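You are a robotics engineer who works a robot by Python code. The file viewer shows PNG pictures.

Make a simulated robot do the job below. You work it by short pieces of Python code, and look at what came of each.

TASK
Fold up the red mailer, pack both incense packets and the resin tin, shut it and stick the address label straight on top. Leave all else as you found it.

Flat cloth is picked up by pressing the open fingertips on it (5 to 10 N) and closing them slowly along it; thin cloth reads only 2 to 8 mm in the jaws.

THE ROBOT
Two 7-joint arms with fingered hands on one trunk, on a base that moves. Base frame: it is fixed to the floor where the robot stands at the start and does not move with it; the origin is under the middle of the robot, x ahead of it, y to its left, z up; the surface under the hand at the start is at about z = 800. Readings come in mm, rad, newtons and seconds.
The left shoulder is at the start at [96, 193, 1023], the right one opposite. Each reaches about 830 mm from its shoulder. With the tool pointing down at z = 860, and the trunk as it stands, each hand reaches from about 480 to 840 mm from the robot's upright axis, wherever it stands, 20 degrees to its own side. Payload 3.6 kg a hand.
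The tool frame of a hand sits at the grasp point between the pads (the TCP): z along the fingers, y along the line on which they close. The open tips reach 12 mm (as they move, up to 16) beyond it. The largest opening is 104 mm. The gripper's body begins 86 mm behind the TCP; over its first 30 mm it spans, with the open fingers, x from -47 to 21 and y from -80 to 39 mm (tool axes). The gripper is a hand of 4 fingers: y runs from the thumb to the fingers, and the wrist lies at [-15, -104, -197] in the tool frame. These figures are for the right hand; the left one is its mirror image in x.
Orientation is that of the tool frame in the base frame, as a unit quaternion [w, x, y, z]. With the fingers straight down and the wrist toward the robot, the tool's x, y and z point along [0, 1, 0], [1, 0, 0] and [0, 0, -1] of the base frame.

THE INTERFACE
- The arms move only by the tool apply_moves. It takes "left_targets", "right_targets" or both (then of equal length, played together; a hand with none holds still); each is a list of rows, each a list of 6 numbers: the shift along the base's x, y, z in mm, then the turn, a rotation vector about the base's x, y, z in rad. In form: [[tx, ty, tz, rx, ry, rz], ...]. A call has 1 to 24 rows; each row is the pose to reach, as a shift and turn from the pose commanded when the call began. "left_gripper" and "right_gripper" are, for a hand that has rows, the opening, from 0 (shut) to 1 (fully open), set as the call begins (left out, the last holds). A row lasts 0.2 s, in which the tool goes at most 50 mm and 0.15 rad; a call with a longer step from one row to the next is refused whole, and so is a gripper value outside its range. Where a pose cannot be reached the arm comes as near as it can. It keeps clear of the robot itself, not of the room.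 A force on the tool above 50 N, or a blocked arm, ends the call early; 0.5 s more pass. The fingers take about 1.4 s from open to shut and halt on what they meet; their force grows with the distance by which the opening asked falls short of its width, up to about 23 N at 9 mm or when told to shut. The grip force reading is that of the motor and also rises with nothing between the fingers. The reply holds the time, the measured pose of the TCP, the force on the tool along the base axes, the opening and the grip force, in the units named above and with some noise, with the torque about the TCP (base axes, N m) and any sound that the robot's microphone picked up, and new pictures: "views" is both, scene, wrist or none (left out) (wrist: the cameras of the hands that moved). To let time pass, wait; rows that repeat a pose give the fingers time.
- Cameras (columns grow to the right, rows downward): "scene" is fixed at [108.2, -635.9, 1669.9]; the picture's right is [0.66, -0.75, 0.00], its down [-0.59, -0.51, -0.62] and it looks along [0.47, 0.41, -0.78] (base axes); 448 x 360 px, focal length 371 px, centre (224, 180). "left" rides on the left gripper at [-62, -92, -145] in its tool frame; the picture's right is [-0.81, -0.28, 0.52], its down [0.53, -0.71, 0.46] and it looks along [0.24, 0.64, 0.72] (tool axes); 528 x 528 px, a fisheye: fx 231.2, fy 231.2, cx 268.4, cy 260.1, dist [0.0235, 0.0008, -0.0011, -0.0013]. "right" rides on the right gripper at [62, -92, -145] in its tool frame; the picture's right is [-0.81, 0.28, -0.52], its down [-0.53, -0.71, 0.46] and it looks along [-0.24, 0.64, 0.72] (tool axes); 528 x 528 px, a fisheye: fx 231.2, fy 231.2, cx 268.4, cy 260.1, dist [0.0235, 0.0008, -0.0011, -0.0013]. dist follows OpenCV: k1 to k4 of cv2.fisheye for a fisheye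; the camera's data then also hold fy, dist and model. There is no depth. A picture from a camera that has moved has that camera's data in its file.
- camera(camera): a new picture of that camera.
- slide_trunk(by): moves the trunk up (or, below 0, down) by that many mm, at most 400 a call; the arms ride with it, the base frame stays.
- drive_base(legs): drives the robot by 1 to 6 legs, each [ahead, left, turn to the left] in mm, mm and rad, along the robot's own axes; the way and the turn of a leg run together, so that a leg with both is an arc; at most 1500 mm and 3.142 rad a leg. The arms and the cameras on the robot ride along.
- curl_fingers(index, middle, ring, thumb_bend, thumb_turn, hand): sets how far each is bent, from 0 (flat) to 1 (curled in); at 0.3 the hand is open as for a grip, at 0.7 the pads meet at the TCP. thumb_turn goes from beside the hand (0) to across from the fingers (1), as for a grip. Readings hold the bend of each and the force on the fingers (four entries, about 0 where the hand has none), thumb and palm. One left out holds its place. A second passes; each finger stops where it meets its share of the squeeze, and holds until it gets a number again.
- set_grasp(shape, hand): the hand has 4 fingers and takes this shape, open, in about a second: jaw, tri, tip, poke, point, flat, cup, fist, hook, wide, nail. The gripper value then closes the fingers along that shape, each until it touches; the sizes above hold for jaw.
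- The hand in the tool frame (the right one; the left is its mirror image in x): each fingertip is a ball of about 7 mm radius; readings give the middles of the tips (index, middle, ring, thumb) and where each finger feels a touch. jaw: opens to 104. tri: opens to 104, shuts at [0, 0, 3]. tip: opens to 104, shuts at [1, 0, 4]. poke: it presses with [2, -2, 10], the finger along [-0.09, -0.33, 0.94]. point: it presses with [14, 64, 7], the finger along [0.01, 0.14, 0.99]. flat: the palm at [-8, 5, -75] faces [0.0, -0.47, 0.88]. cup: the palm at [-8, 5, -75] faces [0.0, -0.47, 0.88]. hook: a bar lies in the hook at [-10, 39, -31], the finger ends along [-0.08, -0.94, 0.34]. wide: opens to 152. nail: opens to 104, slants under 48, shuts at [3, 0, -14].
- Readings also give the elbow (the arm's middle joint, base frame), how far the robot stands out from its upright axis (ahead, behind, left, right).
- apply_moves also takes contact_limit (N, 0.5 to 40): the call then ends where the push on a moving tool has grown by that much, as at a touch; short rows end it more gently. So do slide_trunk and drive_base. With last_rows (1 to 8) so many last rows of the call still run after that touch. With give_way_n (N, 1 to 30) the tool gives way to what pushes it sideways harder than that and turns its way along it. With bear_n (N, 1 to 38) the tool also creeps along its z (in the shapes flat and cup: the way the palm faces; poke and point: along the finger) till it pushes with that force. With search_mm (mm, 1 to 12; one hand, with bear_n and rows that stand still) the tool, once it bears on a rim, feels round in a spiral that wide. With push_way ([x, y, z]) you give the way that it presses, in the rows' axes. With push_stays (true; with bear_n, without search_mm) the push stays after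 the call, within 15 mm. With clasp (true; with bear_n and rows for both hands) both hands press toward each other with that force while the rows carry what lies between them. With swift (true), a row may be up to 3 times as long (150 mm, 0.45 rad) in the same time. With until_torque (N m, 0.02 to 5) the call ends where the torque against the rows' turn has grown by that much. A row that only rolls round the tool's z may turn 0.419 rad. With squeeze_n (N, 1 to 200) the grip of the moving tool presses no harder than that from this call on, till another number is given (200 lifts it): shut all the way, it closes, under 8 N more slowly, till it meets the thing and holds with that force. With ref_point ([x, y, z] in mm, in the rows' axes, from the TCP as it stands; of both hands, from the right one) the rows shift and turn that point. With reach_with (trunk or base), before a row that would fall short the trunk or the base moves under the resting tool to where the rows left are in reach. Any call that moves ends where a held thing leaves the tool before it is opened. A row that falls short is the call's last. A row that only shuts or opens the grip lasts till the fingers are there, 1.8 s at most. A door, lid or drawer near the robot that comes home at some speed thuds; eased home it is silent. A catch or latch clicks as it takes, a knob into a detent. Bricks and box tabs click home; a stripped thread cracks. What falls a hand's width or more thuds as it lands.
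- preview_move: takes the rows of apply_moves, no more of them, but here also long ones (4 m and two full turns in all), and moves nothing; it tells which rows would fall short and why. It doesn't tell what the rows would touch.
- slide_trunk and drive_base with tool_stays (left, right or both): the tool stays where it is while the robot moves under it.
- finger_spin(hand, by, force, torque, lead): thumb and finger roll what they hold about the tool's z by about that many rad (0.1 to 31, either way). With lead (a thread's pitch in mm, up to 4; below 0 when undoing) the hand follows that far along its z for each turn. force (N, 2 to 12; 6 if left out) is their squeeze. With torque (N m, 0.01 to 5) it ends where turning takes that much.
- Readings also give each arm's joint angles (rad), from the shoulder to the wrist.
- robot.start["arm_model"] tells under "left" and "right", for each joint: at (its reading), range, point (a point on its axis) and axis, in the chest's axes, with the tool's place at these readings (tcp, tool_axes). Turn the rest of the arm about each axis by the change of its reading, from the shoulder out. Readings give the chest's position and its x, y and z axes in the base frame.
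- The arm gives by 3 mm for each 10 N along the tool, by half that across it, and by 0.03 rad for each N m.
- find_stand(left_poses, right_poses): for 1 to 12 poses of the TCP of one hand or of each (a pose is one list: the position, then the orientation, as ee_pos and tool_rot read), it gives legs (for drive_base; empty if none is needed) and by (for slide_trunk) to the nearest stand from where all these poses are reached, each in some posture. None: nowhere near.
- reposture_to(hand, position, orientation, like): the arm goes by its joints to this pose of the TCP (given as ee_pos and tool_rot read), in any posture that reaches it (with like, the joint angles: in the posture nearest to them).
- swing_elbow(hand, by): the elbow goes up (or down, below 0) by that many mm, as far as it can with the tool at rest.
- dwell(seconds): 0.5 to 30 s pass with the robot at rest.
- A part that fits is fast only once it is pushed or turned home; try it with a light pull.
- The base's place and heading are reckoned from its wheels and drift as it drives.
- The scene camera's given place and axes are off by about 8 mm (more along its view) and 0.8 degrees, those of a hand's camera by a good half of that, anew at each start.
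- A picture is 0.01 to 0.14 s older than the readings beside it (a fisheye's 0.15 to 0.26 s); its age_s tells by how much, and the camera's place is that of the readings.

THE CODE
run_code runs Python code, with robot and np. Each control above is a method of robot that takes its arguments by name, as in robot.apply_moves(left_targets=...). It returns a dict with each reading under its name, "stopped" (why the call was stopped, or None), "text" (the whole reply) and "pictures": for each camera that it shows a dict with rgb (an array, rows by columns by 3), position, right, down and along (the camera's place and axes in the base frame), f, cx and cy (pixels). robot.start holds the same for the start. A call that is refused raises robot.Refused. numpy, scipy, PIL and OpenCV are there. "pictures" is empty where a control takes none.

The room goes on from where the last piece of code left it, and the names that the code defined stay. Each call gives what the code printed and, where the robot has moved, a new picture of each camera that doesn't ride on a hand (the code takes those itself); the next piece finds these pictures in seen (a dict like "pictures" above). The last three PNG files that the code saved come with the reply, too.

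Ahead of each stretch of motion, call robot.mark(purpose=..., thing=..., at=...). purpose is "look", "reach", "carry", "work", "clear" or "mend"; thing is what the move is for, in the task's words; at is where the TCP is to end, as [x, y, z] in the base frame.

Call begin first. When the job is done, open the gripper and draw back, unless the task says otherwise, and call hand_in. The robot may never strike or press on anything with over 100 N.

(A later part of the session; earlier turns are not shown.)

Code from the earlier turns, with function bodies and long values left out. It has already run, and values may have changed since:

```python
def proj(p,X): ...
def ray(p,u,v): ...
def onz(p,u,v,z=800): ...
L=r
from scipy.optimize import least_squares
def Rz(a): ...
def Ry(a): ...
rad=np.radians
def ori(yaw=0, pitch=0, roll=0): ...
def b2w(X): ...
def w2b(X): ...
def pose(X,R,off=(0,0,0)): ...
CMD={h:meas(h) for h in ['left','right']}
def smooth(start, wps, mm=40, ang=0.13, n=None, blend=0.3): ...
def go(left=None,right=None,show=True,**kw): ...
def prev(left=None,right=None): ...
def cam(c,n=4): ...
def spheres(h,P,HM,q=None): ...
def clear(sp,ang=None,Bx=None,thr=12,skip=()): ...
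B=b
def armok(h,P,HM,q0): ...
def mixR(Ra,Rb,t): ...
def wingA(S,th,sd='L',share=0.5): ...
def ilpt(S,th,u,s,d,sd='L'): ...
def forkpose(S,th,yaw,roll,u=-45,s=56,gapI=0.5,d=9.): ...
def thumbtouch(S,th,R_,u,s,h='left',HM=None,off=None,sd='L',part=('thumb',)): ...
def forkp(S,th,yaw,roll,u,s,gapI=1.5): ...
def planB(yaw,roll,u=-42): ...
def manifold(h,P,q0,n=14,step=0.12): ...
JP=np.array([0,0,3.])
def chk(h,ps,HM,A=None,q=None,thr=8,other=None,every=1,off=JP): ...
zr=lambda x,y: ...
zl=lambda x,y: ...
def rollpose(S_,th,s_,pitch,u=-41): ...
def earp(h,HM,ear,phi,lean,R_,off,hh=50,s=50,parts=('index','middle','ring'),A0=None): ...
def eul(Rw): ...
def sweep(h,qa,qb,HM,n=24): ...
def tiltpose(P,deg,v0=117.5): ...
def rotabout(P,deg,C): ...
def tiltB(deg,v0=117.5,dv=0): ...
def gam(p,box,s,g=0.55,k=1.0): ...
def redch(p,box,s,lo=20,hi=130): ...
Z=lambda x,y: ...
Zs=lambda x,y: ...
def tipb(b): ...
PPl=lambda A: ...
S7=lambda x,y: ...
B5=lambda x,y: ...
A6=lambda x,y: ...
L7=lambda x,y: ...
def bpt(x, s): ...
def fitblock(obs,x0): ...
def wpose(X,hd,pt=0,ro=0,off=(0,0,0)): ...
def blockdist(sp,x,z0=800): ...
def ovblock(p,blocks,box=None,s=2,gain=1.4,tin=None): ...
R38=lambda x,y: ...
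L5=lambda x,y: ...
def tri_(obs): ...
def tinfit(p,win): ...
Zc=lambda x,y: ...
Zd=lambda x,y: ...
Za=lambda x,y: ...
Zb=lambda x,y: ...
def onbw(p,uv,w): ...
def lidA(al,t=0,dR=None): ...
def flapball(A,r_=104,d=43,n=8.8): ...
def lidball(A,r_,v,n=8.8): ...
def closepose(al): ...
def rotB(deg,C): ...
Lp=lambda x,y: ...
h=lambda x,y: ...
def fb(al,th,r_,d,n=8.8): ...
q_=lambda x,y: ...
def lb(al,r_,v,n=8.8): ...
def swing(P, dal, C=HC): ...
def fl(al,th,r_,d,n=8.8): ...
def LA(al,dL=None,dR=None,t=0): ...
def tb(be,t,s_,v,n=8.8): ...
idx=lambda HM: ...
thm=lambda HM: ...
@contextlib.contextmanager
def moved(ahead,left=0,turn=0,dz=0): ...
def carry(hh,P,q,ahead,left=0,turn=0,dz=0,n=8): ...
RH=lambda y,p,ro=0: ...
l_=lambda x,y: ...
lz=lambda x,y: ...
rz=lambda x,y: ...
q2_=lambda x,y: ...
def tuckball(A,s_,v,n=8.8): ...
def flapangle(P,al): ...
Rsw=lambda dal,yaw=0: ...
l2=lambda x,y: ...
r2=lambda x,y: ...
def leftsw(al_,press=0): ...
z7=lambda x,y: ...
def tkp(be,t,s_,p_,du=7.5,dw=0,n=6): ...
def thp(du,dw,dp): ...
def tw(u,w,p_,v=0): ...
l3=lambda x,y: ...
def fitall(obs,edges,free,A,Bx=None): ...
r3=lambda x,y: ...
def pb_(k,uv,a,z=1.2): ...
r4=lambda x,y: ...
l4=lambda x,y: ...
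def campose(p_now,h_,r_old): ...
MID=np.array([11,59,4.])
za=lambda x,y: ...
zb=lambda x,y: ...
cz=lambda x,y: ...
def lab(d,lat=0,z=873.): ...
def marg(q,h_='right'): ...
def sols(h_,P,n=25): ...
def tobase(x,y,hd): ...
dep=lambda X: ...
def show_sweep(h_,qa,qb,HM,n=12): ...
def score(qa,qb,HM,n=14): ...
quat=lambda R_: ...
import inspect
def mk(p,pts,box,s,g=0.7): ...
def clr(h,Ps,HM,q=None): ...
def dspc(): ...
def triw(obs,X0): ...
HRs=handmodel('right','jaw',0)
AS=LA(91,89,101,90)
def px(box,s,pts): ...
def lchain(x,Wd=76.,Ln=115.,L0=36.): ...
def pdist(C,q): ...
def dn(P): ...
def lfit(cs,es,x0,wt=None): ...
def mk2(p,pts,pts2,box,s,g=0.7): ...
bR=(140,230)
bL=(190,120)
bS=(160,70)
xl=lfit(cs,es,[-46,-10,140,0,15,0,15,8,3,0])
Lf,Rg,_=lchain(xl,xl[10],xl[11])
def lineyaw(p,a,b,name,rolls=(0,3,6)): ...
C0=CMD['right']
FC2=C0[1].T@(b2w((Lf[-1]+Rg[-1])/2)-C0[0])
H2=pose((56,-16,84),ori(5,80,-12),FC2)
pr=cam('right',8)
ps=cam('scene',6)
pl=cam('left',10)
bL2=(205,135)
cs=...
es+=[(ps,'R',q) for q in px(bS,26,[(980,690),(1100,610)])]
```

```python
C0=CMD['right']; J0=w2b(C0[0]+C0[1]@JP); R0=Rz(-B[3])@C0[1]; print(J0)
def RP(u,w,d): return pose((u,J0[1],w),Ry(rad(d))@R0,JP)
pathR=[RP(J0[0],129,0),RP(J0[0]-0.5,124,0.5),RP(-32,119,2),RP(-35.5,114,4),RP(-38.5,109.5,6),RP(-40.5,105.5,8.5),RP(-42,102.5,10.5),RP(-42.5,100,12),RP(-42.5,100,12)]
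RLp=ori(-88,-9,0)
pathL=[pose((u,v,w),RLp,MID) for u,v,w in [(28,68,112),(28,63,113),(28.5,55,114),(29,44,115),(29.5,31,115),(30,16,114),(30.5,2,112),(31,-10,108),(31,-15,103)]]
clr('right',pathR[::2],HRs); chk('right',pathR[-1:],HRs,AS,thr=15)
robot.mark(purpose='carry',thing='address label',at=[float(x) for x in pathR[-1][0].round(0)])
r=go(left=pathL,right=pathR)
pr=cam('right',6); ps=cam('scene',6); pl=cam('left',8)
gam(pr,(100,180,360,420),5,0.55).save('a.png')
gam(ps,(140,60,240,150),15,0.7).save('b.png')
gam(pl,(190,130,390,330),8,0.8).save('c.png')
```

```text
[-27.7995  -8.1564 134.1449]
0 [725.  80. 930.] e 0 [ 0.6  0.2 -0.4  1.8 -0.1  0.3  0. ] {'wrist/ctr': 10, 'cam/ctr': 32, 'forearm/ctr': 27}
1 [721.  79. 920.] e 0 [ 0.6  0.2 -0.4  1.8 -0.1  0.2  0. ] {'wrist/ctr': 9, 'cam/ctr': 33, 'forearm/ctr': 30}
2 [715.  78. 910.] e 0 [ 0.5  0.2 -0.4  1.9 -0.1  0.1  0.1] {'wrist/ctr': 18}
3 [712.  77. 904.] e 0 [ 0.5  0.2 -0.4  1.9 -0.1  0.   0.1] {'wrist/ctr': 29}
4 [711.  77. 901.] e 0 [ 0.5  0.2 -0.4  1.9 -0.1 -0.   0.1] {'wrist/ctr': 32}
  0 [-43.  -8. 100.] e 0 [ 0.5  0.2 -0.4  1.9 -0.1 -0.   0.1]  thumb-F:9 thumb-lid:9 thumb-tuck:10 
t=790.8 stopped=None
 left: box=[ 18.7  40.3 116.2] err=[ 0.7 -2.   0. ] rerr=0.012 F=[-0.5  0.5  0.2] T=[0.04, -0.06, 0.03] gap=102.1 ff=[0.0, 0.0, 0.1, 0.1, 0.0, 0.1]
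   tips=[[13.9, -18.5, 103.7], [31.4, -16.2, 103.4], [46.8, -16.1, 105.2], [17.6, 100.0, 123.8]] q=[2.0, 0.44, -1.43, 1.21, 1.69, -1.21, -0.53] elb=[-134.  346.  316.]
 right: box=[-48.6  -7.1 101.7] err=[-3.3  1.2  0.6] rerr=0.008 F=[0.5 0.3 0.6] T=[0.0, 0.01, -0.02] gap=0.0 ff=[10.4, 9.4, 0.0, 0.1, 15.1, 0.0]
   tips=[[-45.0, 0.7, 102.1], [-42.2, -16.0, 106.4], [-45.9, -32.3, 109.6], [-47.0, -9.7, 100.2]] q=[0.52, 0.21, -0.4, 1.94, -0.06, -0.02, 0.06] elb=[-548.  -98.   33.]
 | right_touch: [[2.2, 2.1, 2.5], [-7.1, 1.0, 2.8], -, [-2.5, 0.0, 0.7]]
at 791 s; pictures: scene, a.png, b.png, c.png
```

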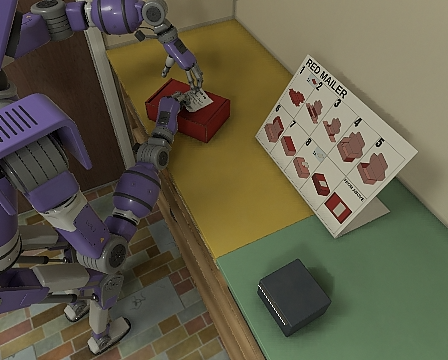

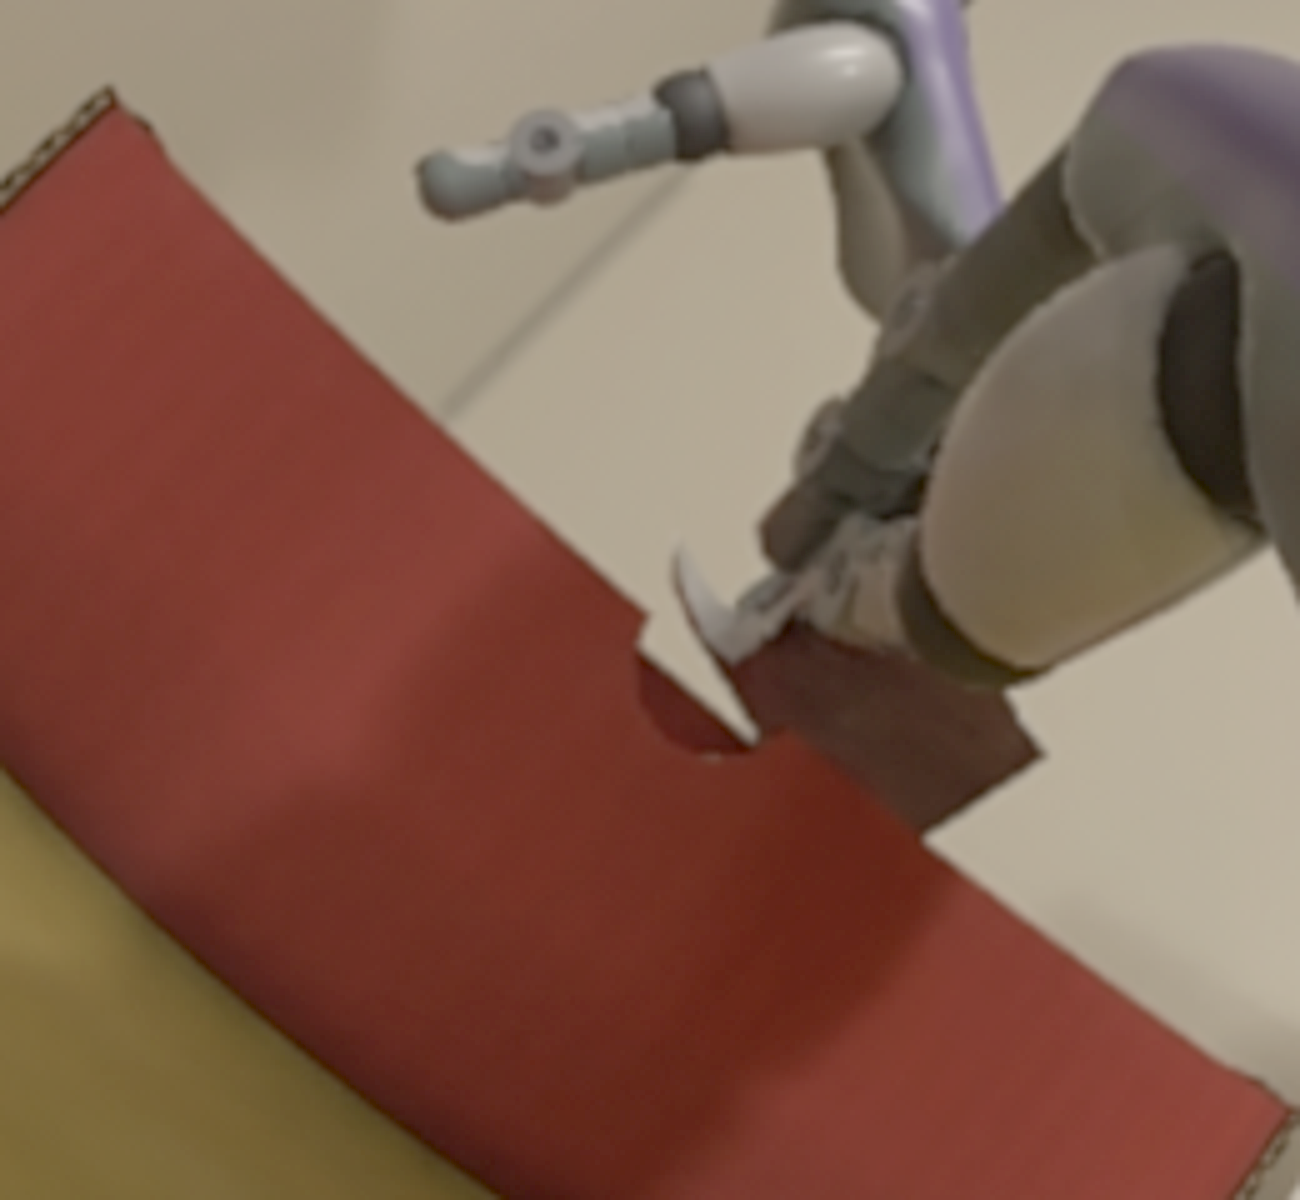

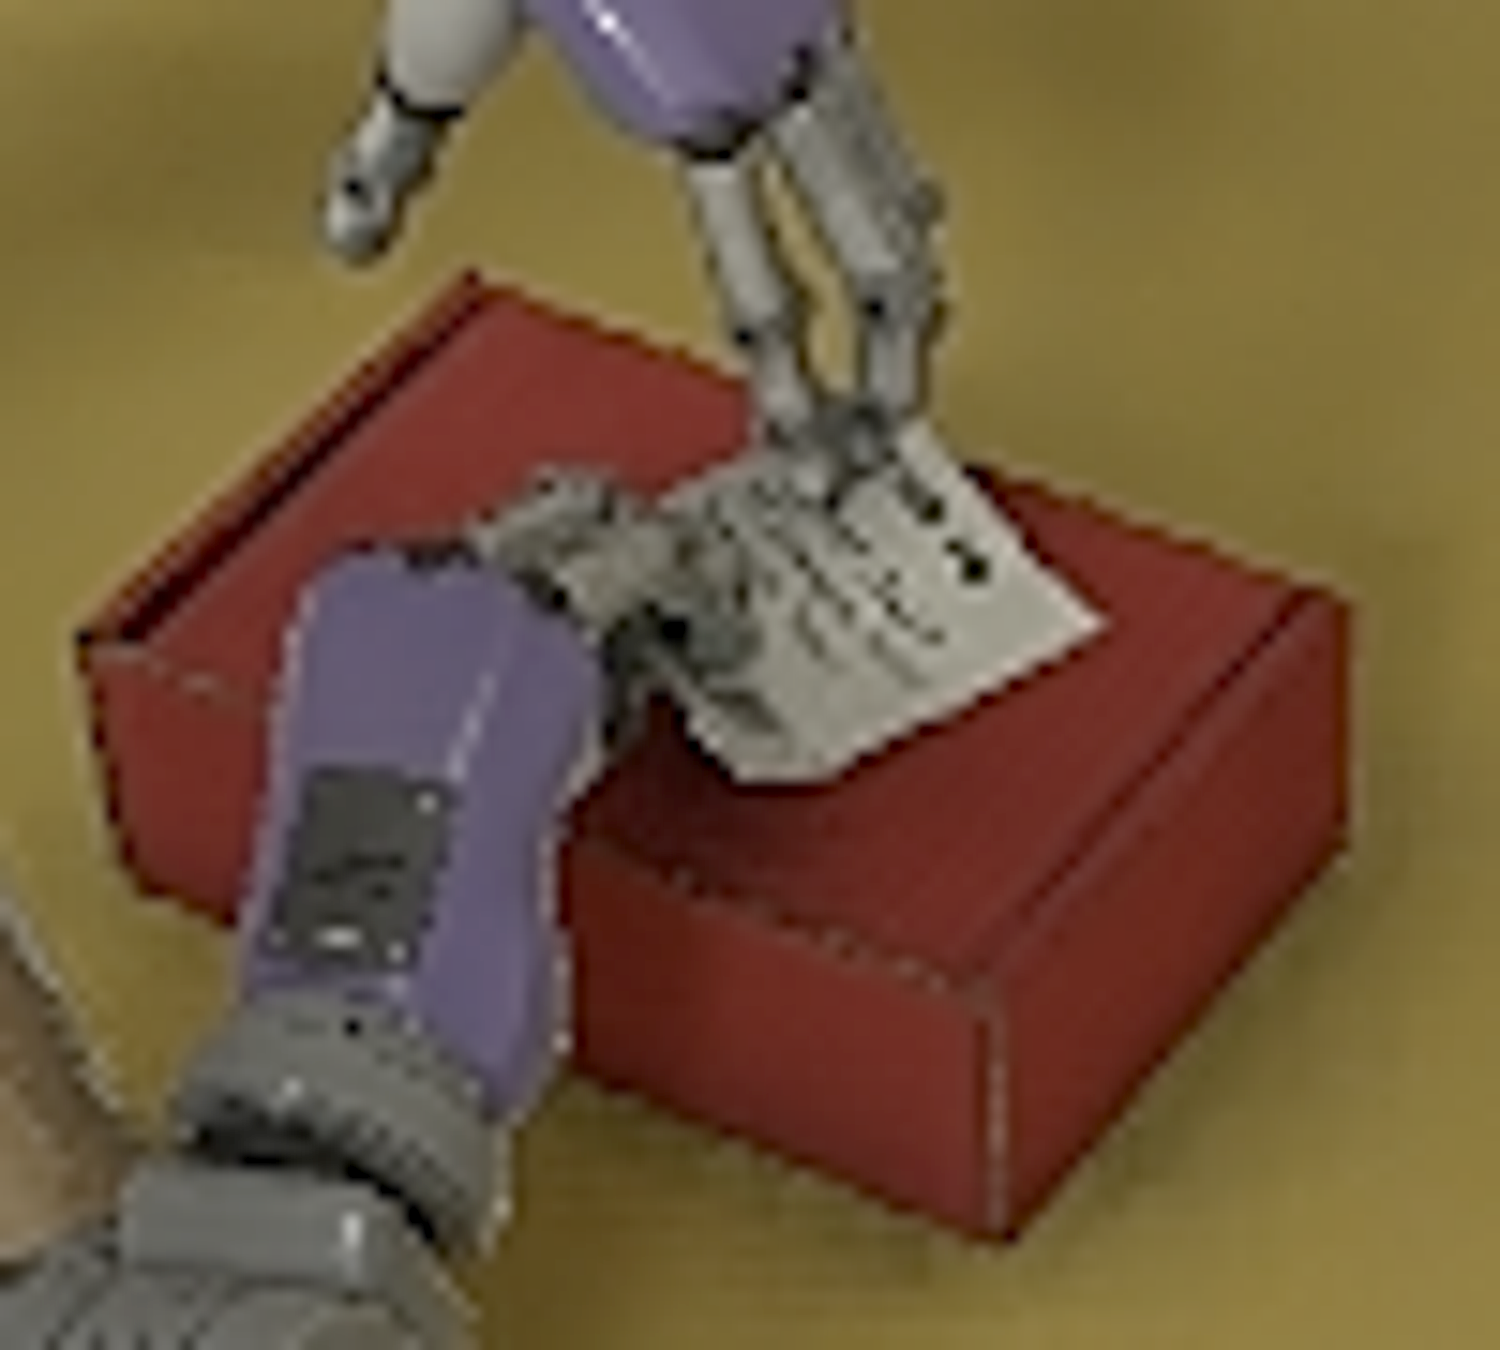

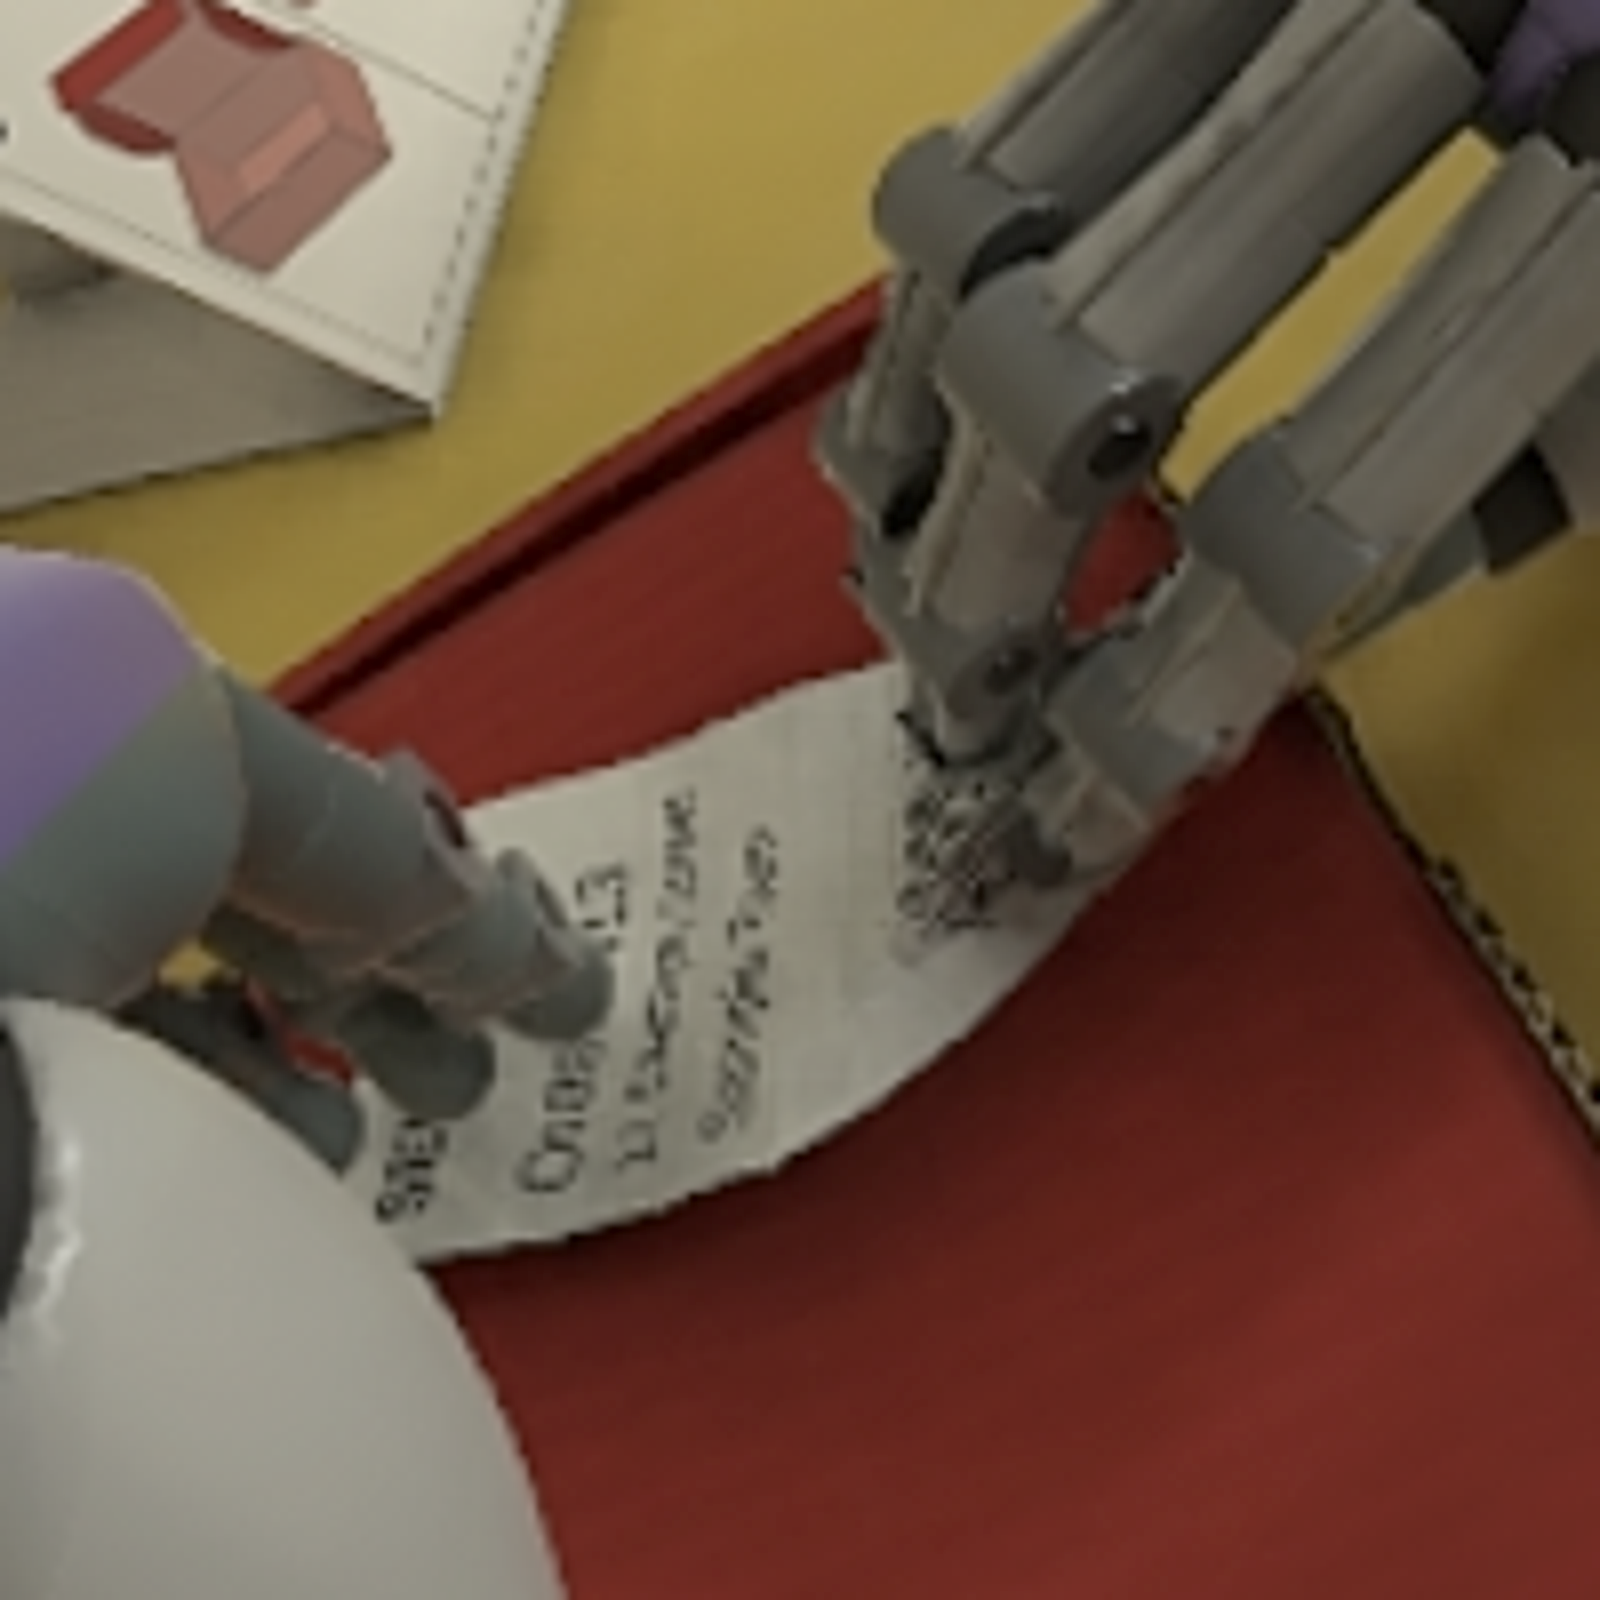

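```python
print(r['text'][r['text'].find('right_ee_pos'):][:900])
bS3=(140,60); bL3=(190,130); bR3=(100,180)
for nm,q in [('FR',(1110,625)),('FLish',(920,420)),('kinkR',(820,780)),('NR',(740,780))]:
    uv=px(bS3,15,[q])[0]; print(nm,[w2b(onz(ps,*uv,800+w)).round(0).tolist() for w in (74,85,95,105)])
print('NR',tri_([(ps,px(bS3,15,[(738,778)])[0]),(pr,px(bR3,5,[(1047,755)])[0])]))
for q in [(470,808),(650,752),(800,690),(890,662),(415,1262),(600,1228),(780,1168),(900,1085),(1000,1000),(1100,900)]:
    uv=px(bL3,8,[q])[0]; print(q,[w2b(onz(pl,*uv,800+w)).round(0).tolist() for w in (74,85,95,105)])
gam(pr,(215,265,325,355),15,0.55).save('a.png')
gam(ps,(170,80,220,120),30,0.7).save('b.png')
gam(pl,(280,190,360,280),18,0.7).save('c.png')
```

```text
right_ee_pos: [707.6, 77.5, 901.7]
right_tool_rot: [0.384, 0.43, 0.707, 0.41]
right_contact_force: [0.4, 0.4, 0.6]
right_wrist_torque: [0.0, 0.01, -0.02]
right_finger_gap: 0.0
right_gripper_force: 14.1
right_shape: jaw
right_bend: [0.71, 0.71, 0.71, 0.72, 1.0]
right_finger forces: [10.4, 9.4, 0.0, 0.1, 15.1, 0.0]
right_fingertips: [[7.1, 3.3, 3.5], [-10.4, 4.5, 3.8], [-26.4, 2.6, -1.5], [-2.5, -1.4, 1.9]]
right_touch: [[2.2, 2.1, 2.5], [-7.1, 1.0, 2.8], -, [-2.5, 0.0, 0.7]]
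right_joint angles: [0.524, 0.213, -0.403, 1.937, -0.059, -0.016, 0.063]
right_elbow: [241.0, -123.1, 832.8]
left joints allow a turn about the tool's z of: [0.698, -2.793]
right joints allow a turn about the tool's z of: [0.349, -2.269]
trunk travel left (down, up): [-372.0, 164.0]
robot x, y, heading: [157.0, 131.8, -0.066]
stands out: [663.0, 267.0, 369.0, 312.0]
chest position: [214.5, 125.7, 1149.6]
chest axes: [
FR [[38.0, -76.0, 74.0], [26.0, -83.0, 85.0], [15.0, -89.0, 95.0], [5.0, -96.0, 105.0]]
FLish [[79.0, -4.0, 74.0], [66.0, -12.0, 85.0], [55.0, -19.0, 95.0], [44.0, -26.0, 105.0]]
kinkR [[-37.0, -49.0, 74.0], [-47.0, -56.0, 85.0], [-57.0, -63.0, 95.0], [-67.0, -69.0, 105.0]]
NR [[-45.0, -34.0, 74.0], [-56.0, -42.0, 85.0], [-65.0, -48.0, 95.0], [-75.0, -55.0, 105.0]]
NR (array([-64.5, -48.1,  94.1]), np.float64(0.2))
(470, 808) [[26.0, -71.0, 74.0], [22.0, -61.0, 85.0], [18.0, -52.0, 95.0], [15.0, -43.0, 105.0]]
(650, 752) [[-1.0, -61.0, 74.0], [-3.0, -52.0, 85.0], [-5.0, -44.0, 95.0], [-7.0, -35.0, 105.0]]
(800, 690) [[-22.0, -56.0, 74.0], [-23.0, -47.0, 85.0], [-24.0, -39.0, 95.0], [-25.0, -31.0, 105.0]]
(890, 662) [[-34.0, -52.0, 74.0], [-35.0, -43.0, 85.0], [-35.0, -36.0, 95.0], [-35.0, -28.0, 105.0]]
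(415, 1262) [[55.0, -13.0, 74.0], [50.0, -7.0, 85.0], [45.0, -1.0, 95.0], [40.0, 5.0, 105.0]]
(600, 1228) [[30.0, -4.0, 74.0], [26.0, 2.0, 85.0], [22.0, 7.0, 95.0], [19.0, 13.0, 105.0]]
(780, 1168) [[7.0, 2.0, 74.0], [4.0, 7.0, 85.0], [1.0, 12.0, 95.0], [-1.0, 17.0, 105.0]]
(900, 1085) [[-10.0, 0.0, 74.0], [-12.0, 6.0, 85.0], [-14.0, 11.0, 95.0], [-15.0, 16.0, 105.0]]
(1000, 1000) [[-25.0, -2.0, 74.0], [-26.0, 3.0, 85.0], [-27.0, 9.0, 95.0], [-28.0, 14.0, 105.0]]
(1100, 900) [[-41.0, -7.0, 74.0], [-41.0, -1.0, 85.0], [-41.0, 5.0, 95.0], [-41.0, 10.0, 105.0]]
at 791 s; pictures: a.png, b.png, c.png
```

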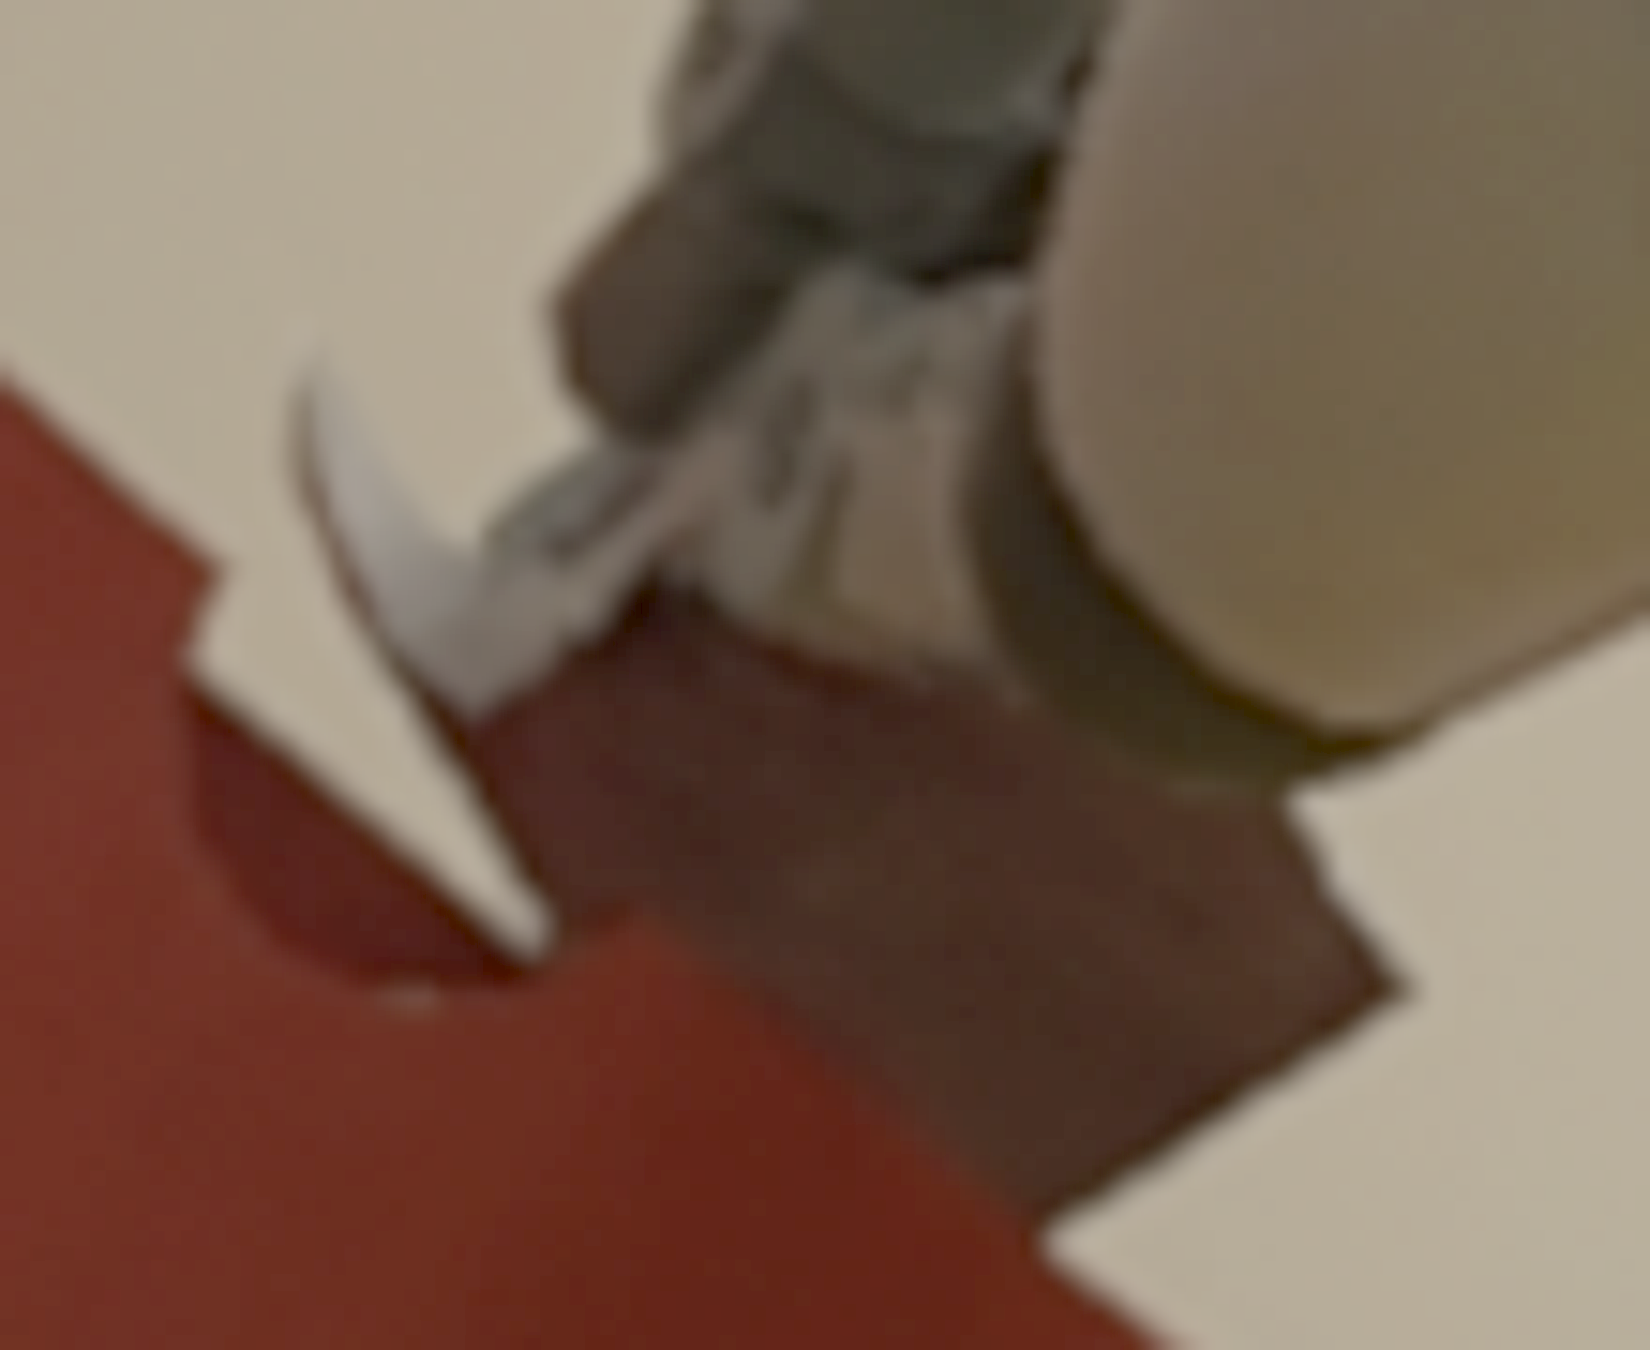

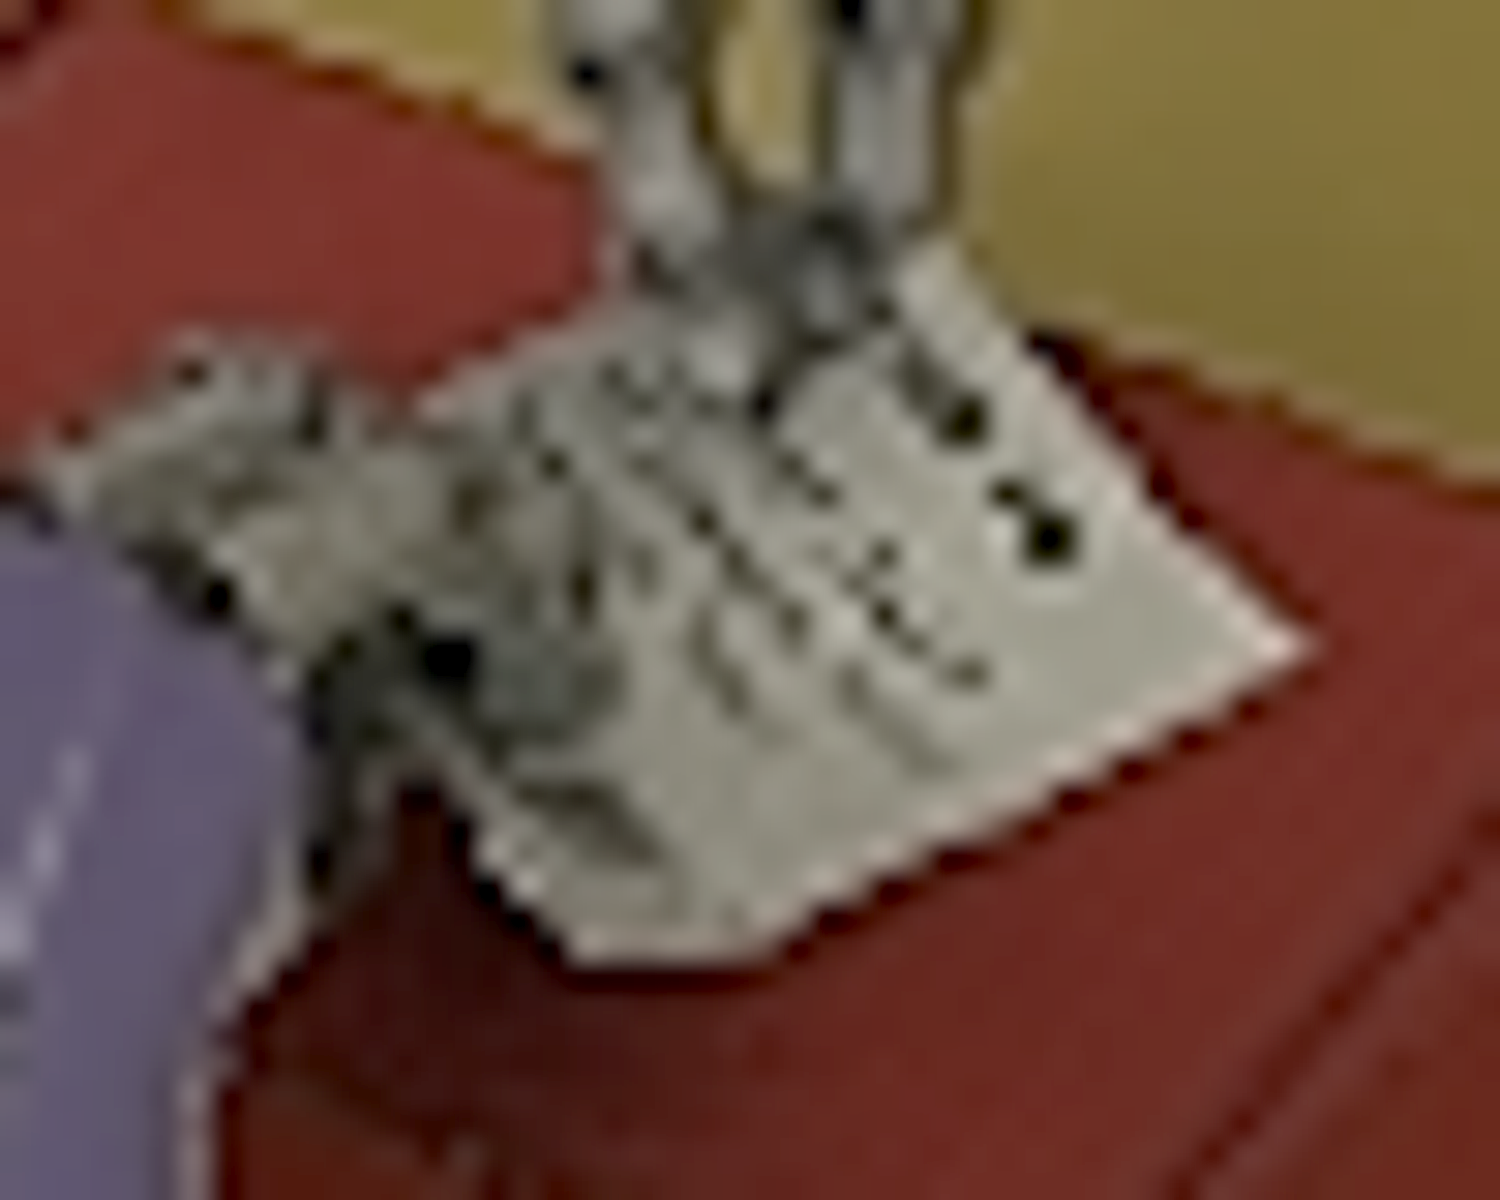

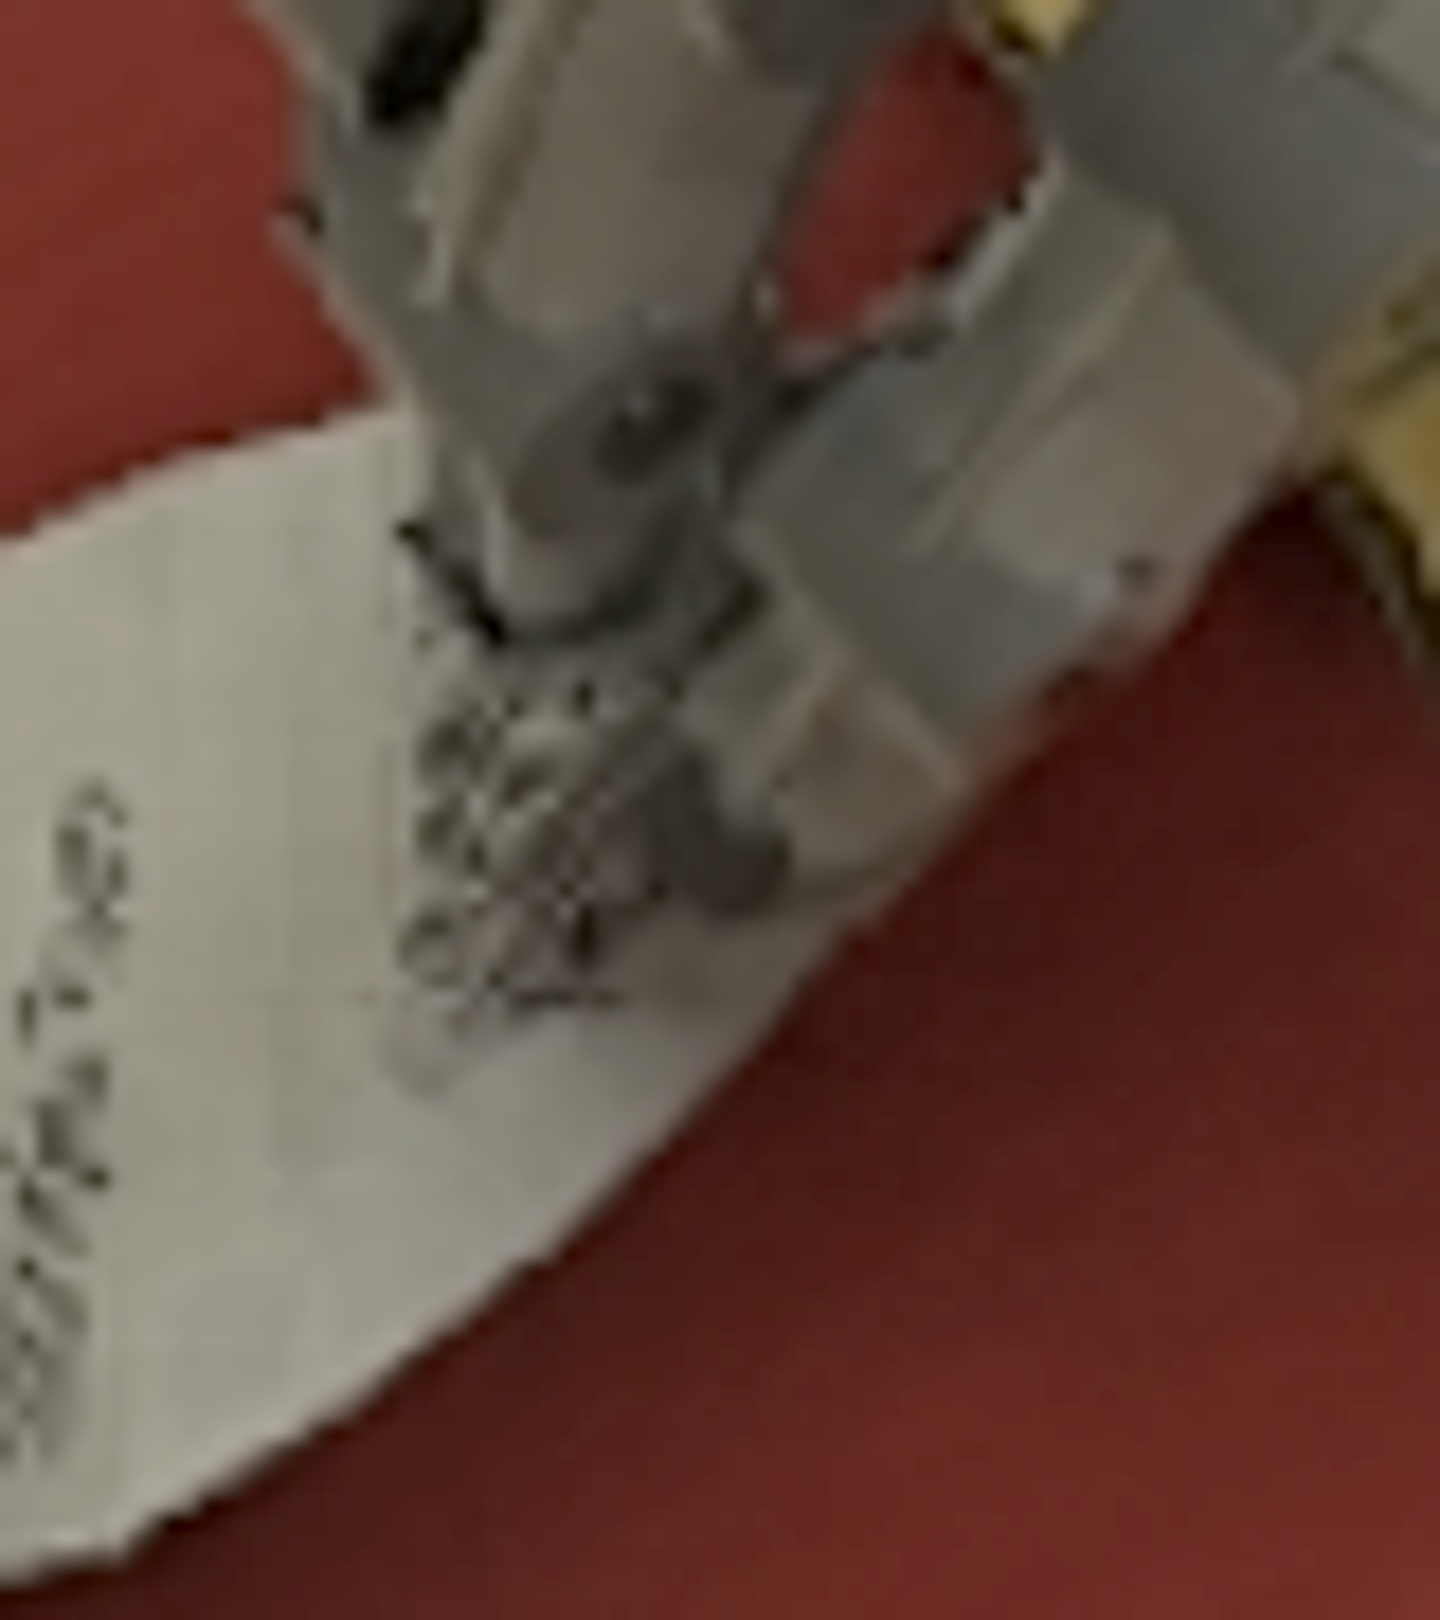

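```python
C0=CMD['right']; T=w2b(C0[0]); Rb=Rz(-B[3])@C0[1]; print(T)
uvNL=px((215,265),15,[(478,722)])[0]; d=Rz(-B[3])@ray(pr,*uvNL); d/=np.linalg.norm(d); c=w2b(pr['position'])
NR=np.array([-64.5,-48.1,94.1]); print('NR tool',(Rb.T@(NR-T)).round(1))
for t in range(130,190,8):
    X=c+d*t; print(t,X.round(0),'tool',(Rb.T@(X-T)).round(0),'inL',((proj(pl,b2w(X))+0.5-[280,190])*18).round(0),'dNR',np.linalg.norm(X-NR).round(0))
print('FL',tri_([(ps,px((170,80),30,[(940,235)])[0]),(pr,px((215,265),15,[(318,345)])[0])]))
for nm,q in [('ridge',(660,580)),('ridge2',(560,930)),('curl',(300,430)),('mid',(380,640))]:
    d2=Rz(-B[3])@ray(pr,*px((215,265),15,[q])[0]); d2/=np.linalg.norm(d2)
    print(nm,[ (c+d2*t).round(0).tolist() for t in (160,180,200,220,250,270)])
```

```text
[-45.2822  -8.306  101.1123]
NR tool [-35.  -21.9 -17.2]
130 [-95.   2.  70.] tool [ 22. -43. -34.] inL [1832.  553.] dNR 63.0
138 [-87.   1.  71.] tool [ 19. -40. -27.] inL [1693.  604.] dNR 58.0
146 [-79.  -1.  73.] tool [ 17. -36. -20.] inL [1552.  656.] dNR 54.0
154 [-71.  -2.  74.] tool [ 15. -33. -14.] inL [1409.  709.] dNR 51.0
162 [-63.  -3.  75.] tool [ 12. -29.  -7.] inL [1264.  763.] dNR 49.0
170 [-56.  -4.  76.] tool [ 10. -26.   0.] inL [1117.  817.] dNR 48.0
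178 [-48.  -5.  77.] tool [  8. -22.   7.] inL [969. 872.] dNR 49.0
186 [-40.  -6.  78.] tool [  6. -19.  14.] inL [821. 927.] dNR 51.0
FL (array([ 57.7,   6.3, 105.2]), np.float64(6.2))
ridge [[-67.0, -5.0, 85.0], [-48.0, -8.0, 89.0], [-29.0, -11.0, 93.0], [-10.0, -14.0, 97.0], [19.0, -19.0, 103.0], [39.0, -22.0, 107.0]]
ridge2 [[-66.0, -11.0, 69.0], [-47.0, -15.0, 72.0], [-27.0, -19.0, 74.0], [-8.0, -23.0, 76.0], [21.0, -29.0, 79.0], [41.0, -33.0, 82.0]]
curl [[-65.0, 12.0, 79.0], [-45.0, 11.0, 83.0], [-25.0, 10.0, 86.0], [-6.0, 9.0, 90.0], [24.0, 8.0, 95.0], [43.0, 7.0, 99.0]]
mid [[-65.0, 3.0, 75.0], [-45.0, 1.0, 77.0], [-25.0, -1.0, 80.0], [-6.0, -3.0, 83.0], [24.0, -6.0, 87.0], [44.0, -9.0, 90.0]]
at 791 s; pictures: none, as the robot has not moved
```

```python
C0=CMD['right']; J0=w2b(C0[0]+C0[1]@JP); R0=Rz(-B[3])@C0[1]
def RY(a): return pose(J0+np.array([0,-6*a/19,0]),Rz(rad(a))@R0,JP)
clr('right',[RY(7),RY(13),RY(19),RY(23)],HRs); chk('right',[RY(7),RY(19)],HRs,AS,thr=12)
prev(right=[RY(7),RY(13),RY(19),RY(23)])
```

```text
0 [712.  75. 901.] e 0 [ 0.6  0.4 -0.5  1.9  0.   0.   0.2] {'wrist/ctr': 26, 'forearm/ctr': 31}
1 [712.  72. 901.] e 0 [ 0.7  0.5 -0.6  1.8  0.1  0.1  0.2] {'wrist/ctr': 24, 'forearm/ctr': 21}
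2 [713.  70. 901.] e 0 [ 0.8  0.6 -0.7  1.8  0.2  0.2  0.3] {'wrist/ctr': 24, 'cam/ctr': 34, 'forearm/ctr': 15}
3 [713.  69. 901.] e 0 [ 0.9  0.7 -0.8  1.7  0.2  0.3  0.4] {'wrist/ctr': 24, 'cam/ctr': 32, 'forearm/ctr': 16}
  0 [-43. -10. 100.] e 0 [ 0.6  0.4 -0.5  1.9  0.   0.   0.2]  thumb-F:9 thumb-lid:9 thumb-tuck:10 forearm-table:-12 
  1 [-43. -14. 100.] e 0 [ 0.8  0.6 -0.7  1.8  0.2  0.2  0.3]  thumb-F:10 thumb-lid:9 thumb-tuck:10 forearm-table:7 
every row is in reach
right fingertips at the last pose, as now bent (base frame): [[708.0, 77.0, 902.0], [721.0, 66.0, 905.0], [728.0, 51.0, 910.0], [713.0, 67.0, 900.0]]
at 791 s; pictures: scene
```

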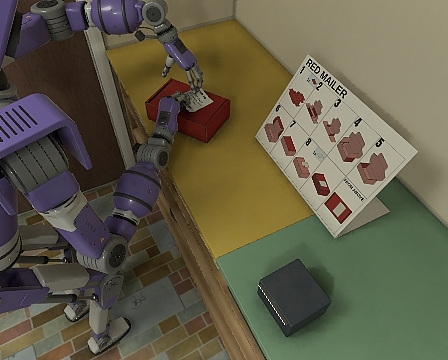

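```python
q=np.array(L['right_joint angles'])
for a in (0,7,13,19):
    q,e,_,_=armok('right',RY(a),HRs,q); sp=spheres('right',RY(a),HRs,q)
    print(a,q.round(2))
    for k in sp:
        if k in('forearm','wrist','cam','flange'):
            v=np.array(sp[k]); print('  ',k,[(round(x[0]*0.931-x[1]*0.366-518),round(x[2]-800),round(x[3])) for x in v])
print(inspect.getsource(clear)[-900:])
gam(ps,(60,80,240,280),8,0.7).save('a.png')
```

```text
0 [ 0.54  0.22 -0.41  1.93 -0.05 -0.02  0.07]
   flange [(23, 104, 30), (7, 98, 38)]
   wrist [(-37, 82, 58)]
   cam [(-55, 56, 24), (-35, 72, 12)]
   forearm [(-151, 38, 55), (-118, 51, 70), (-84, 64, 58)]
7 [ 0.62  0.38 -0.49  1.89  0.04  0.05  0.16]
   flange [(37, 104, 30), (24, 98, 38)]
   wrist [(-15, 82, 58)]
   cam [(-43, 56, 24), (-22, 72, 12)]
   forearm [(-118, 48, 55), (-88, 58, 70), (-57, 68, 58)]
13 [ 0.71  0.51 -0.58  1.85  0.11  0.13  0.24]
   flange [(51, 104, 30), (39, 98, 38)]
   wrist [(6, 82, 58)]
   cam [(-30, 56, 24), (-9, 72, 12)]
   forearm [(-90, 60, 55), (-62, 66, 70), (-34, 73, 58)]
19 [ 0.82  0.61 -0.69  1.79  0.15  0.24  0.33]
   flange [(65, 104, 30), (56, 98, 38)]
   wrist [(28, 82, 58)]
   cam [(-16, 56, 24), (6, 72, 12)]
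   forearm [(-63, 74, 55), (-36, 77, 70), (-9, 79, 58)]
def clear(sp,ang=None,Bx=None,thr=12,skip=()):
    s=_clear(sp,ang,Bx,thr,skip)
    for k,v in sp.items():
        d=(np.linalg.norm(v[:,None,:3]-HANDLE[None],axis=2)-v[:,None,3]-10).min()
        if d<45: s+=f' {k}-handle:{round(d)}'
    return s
at 791 s; pictures: a.png
```

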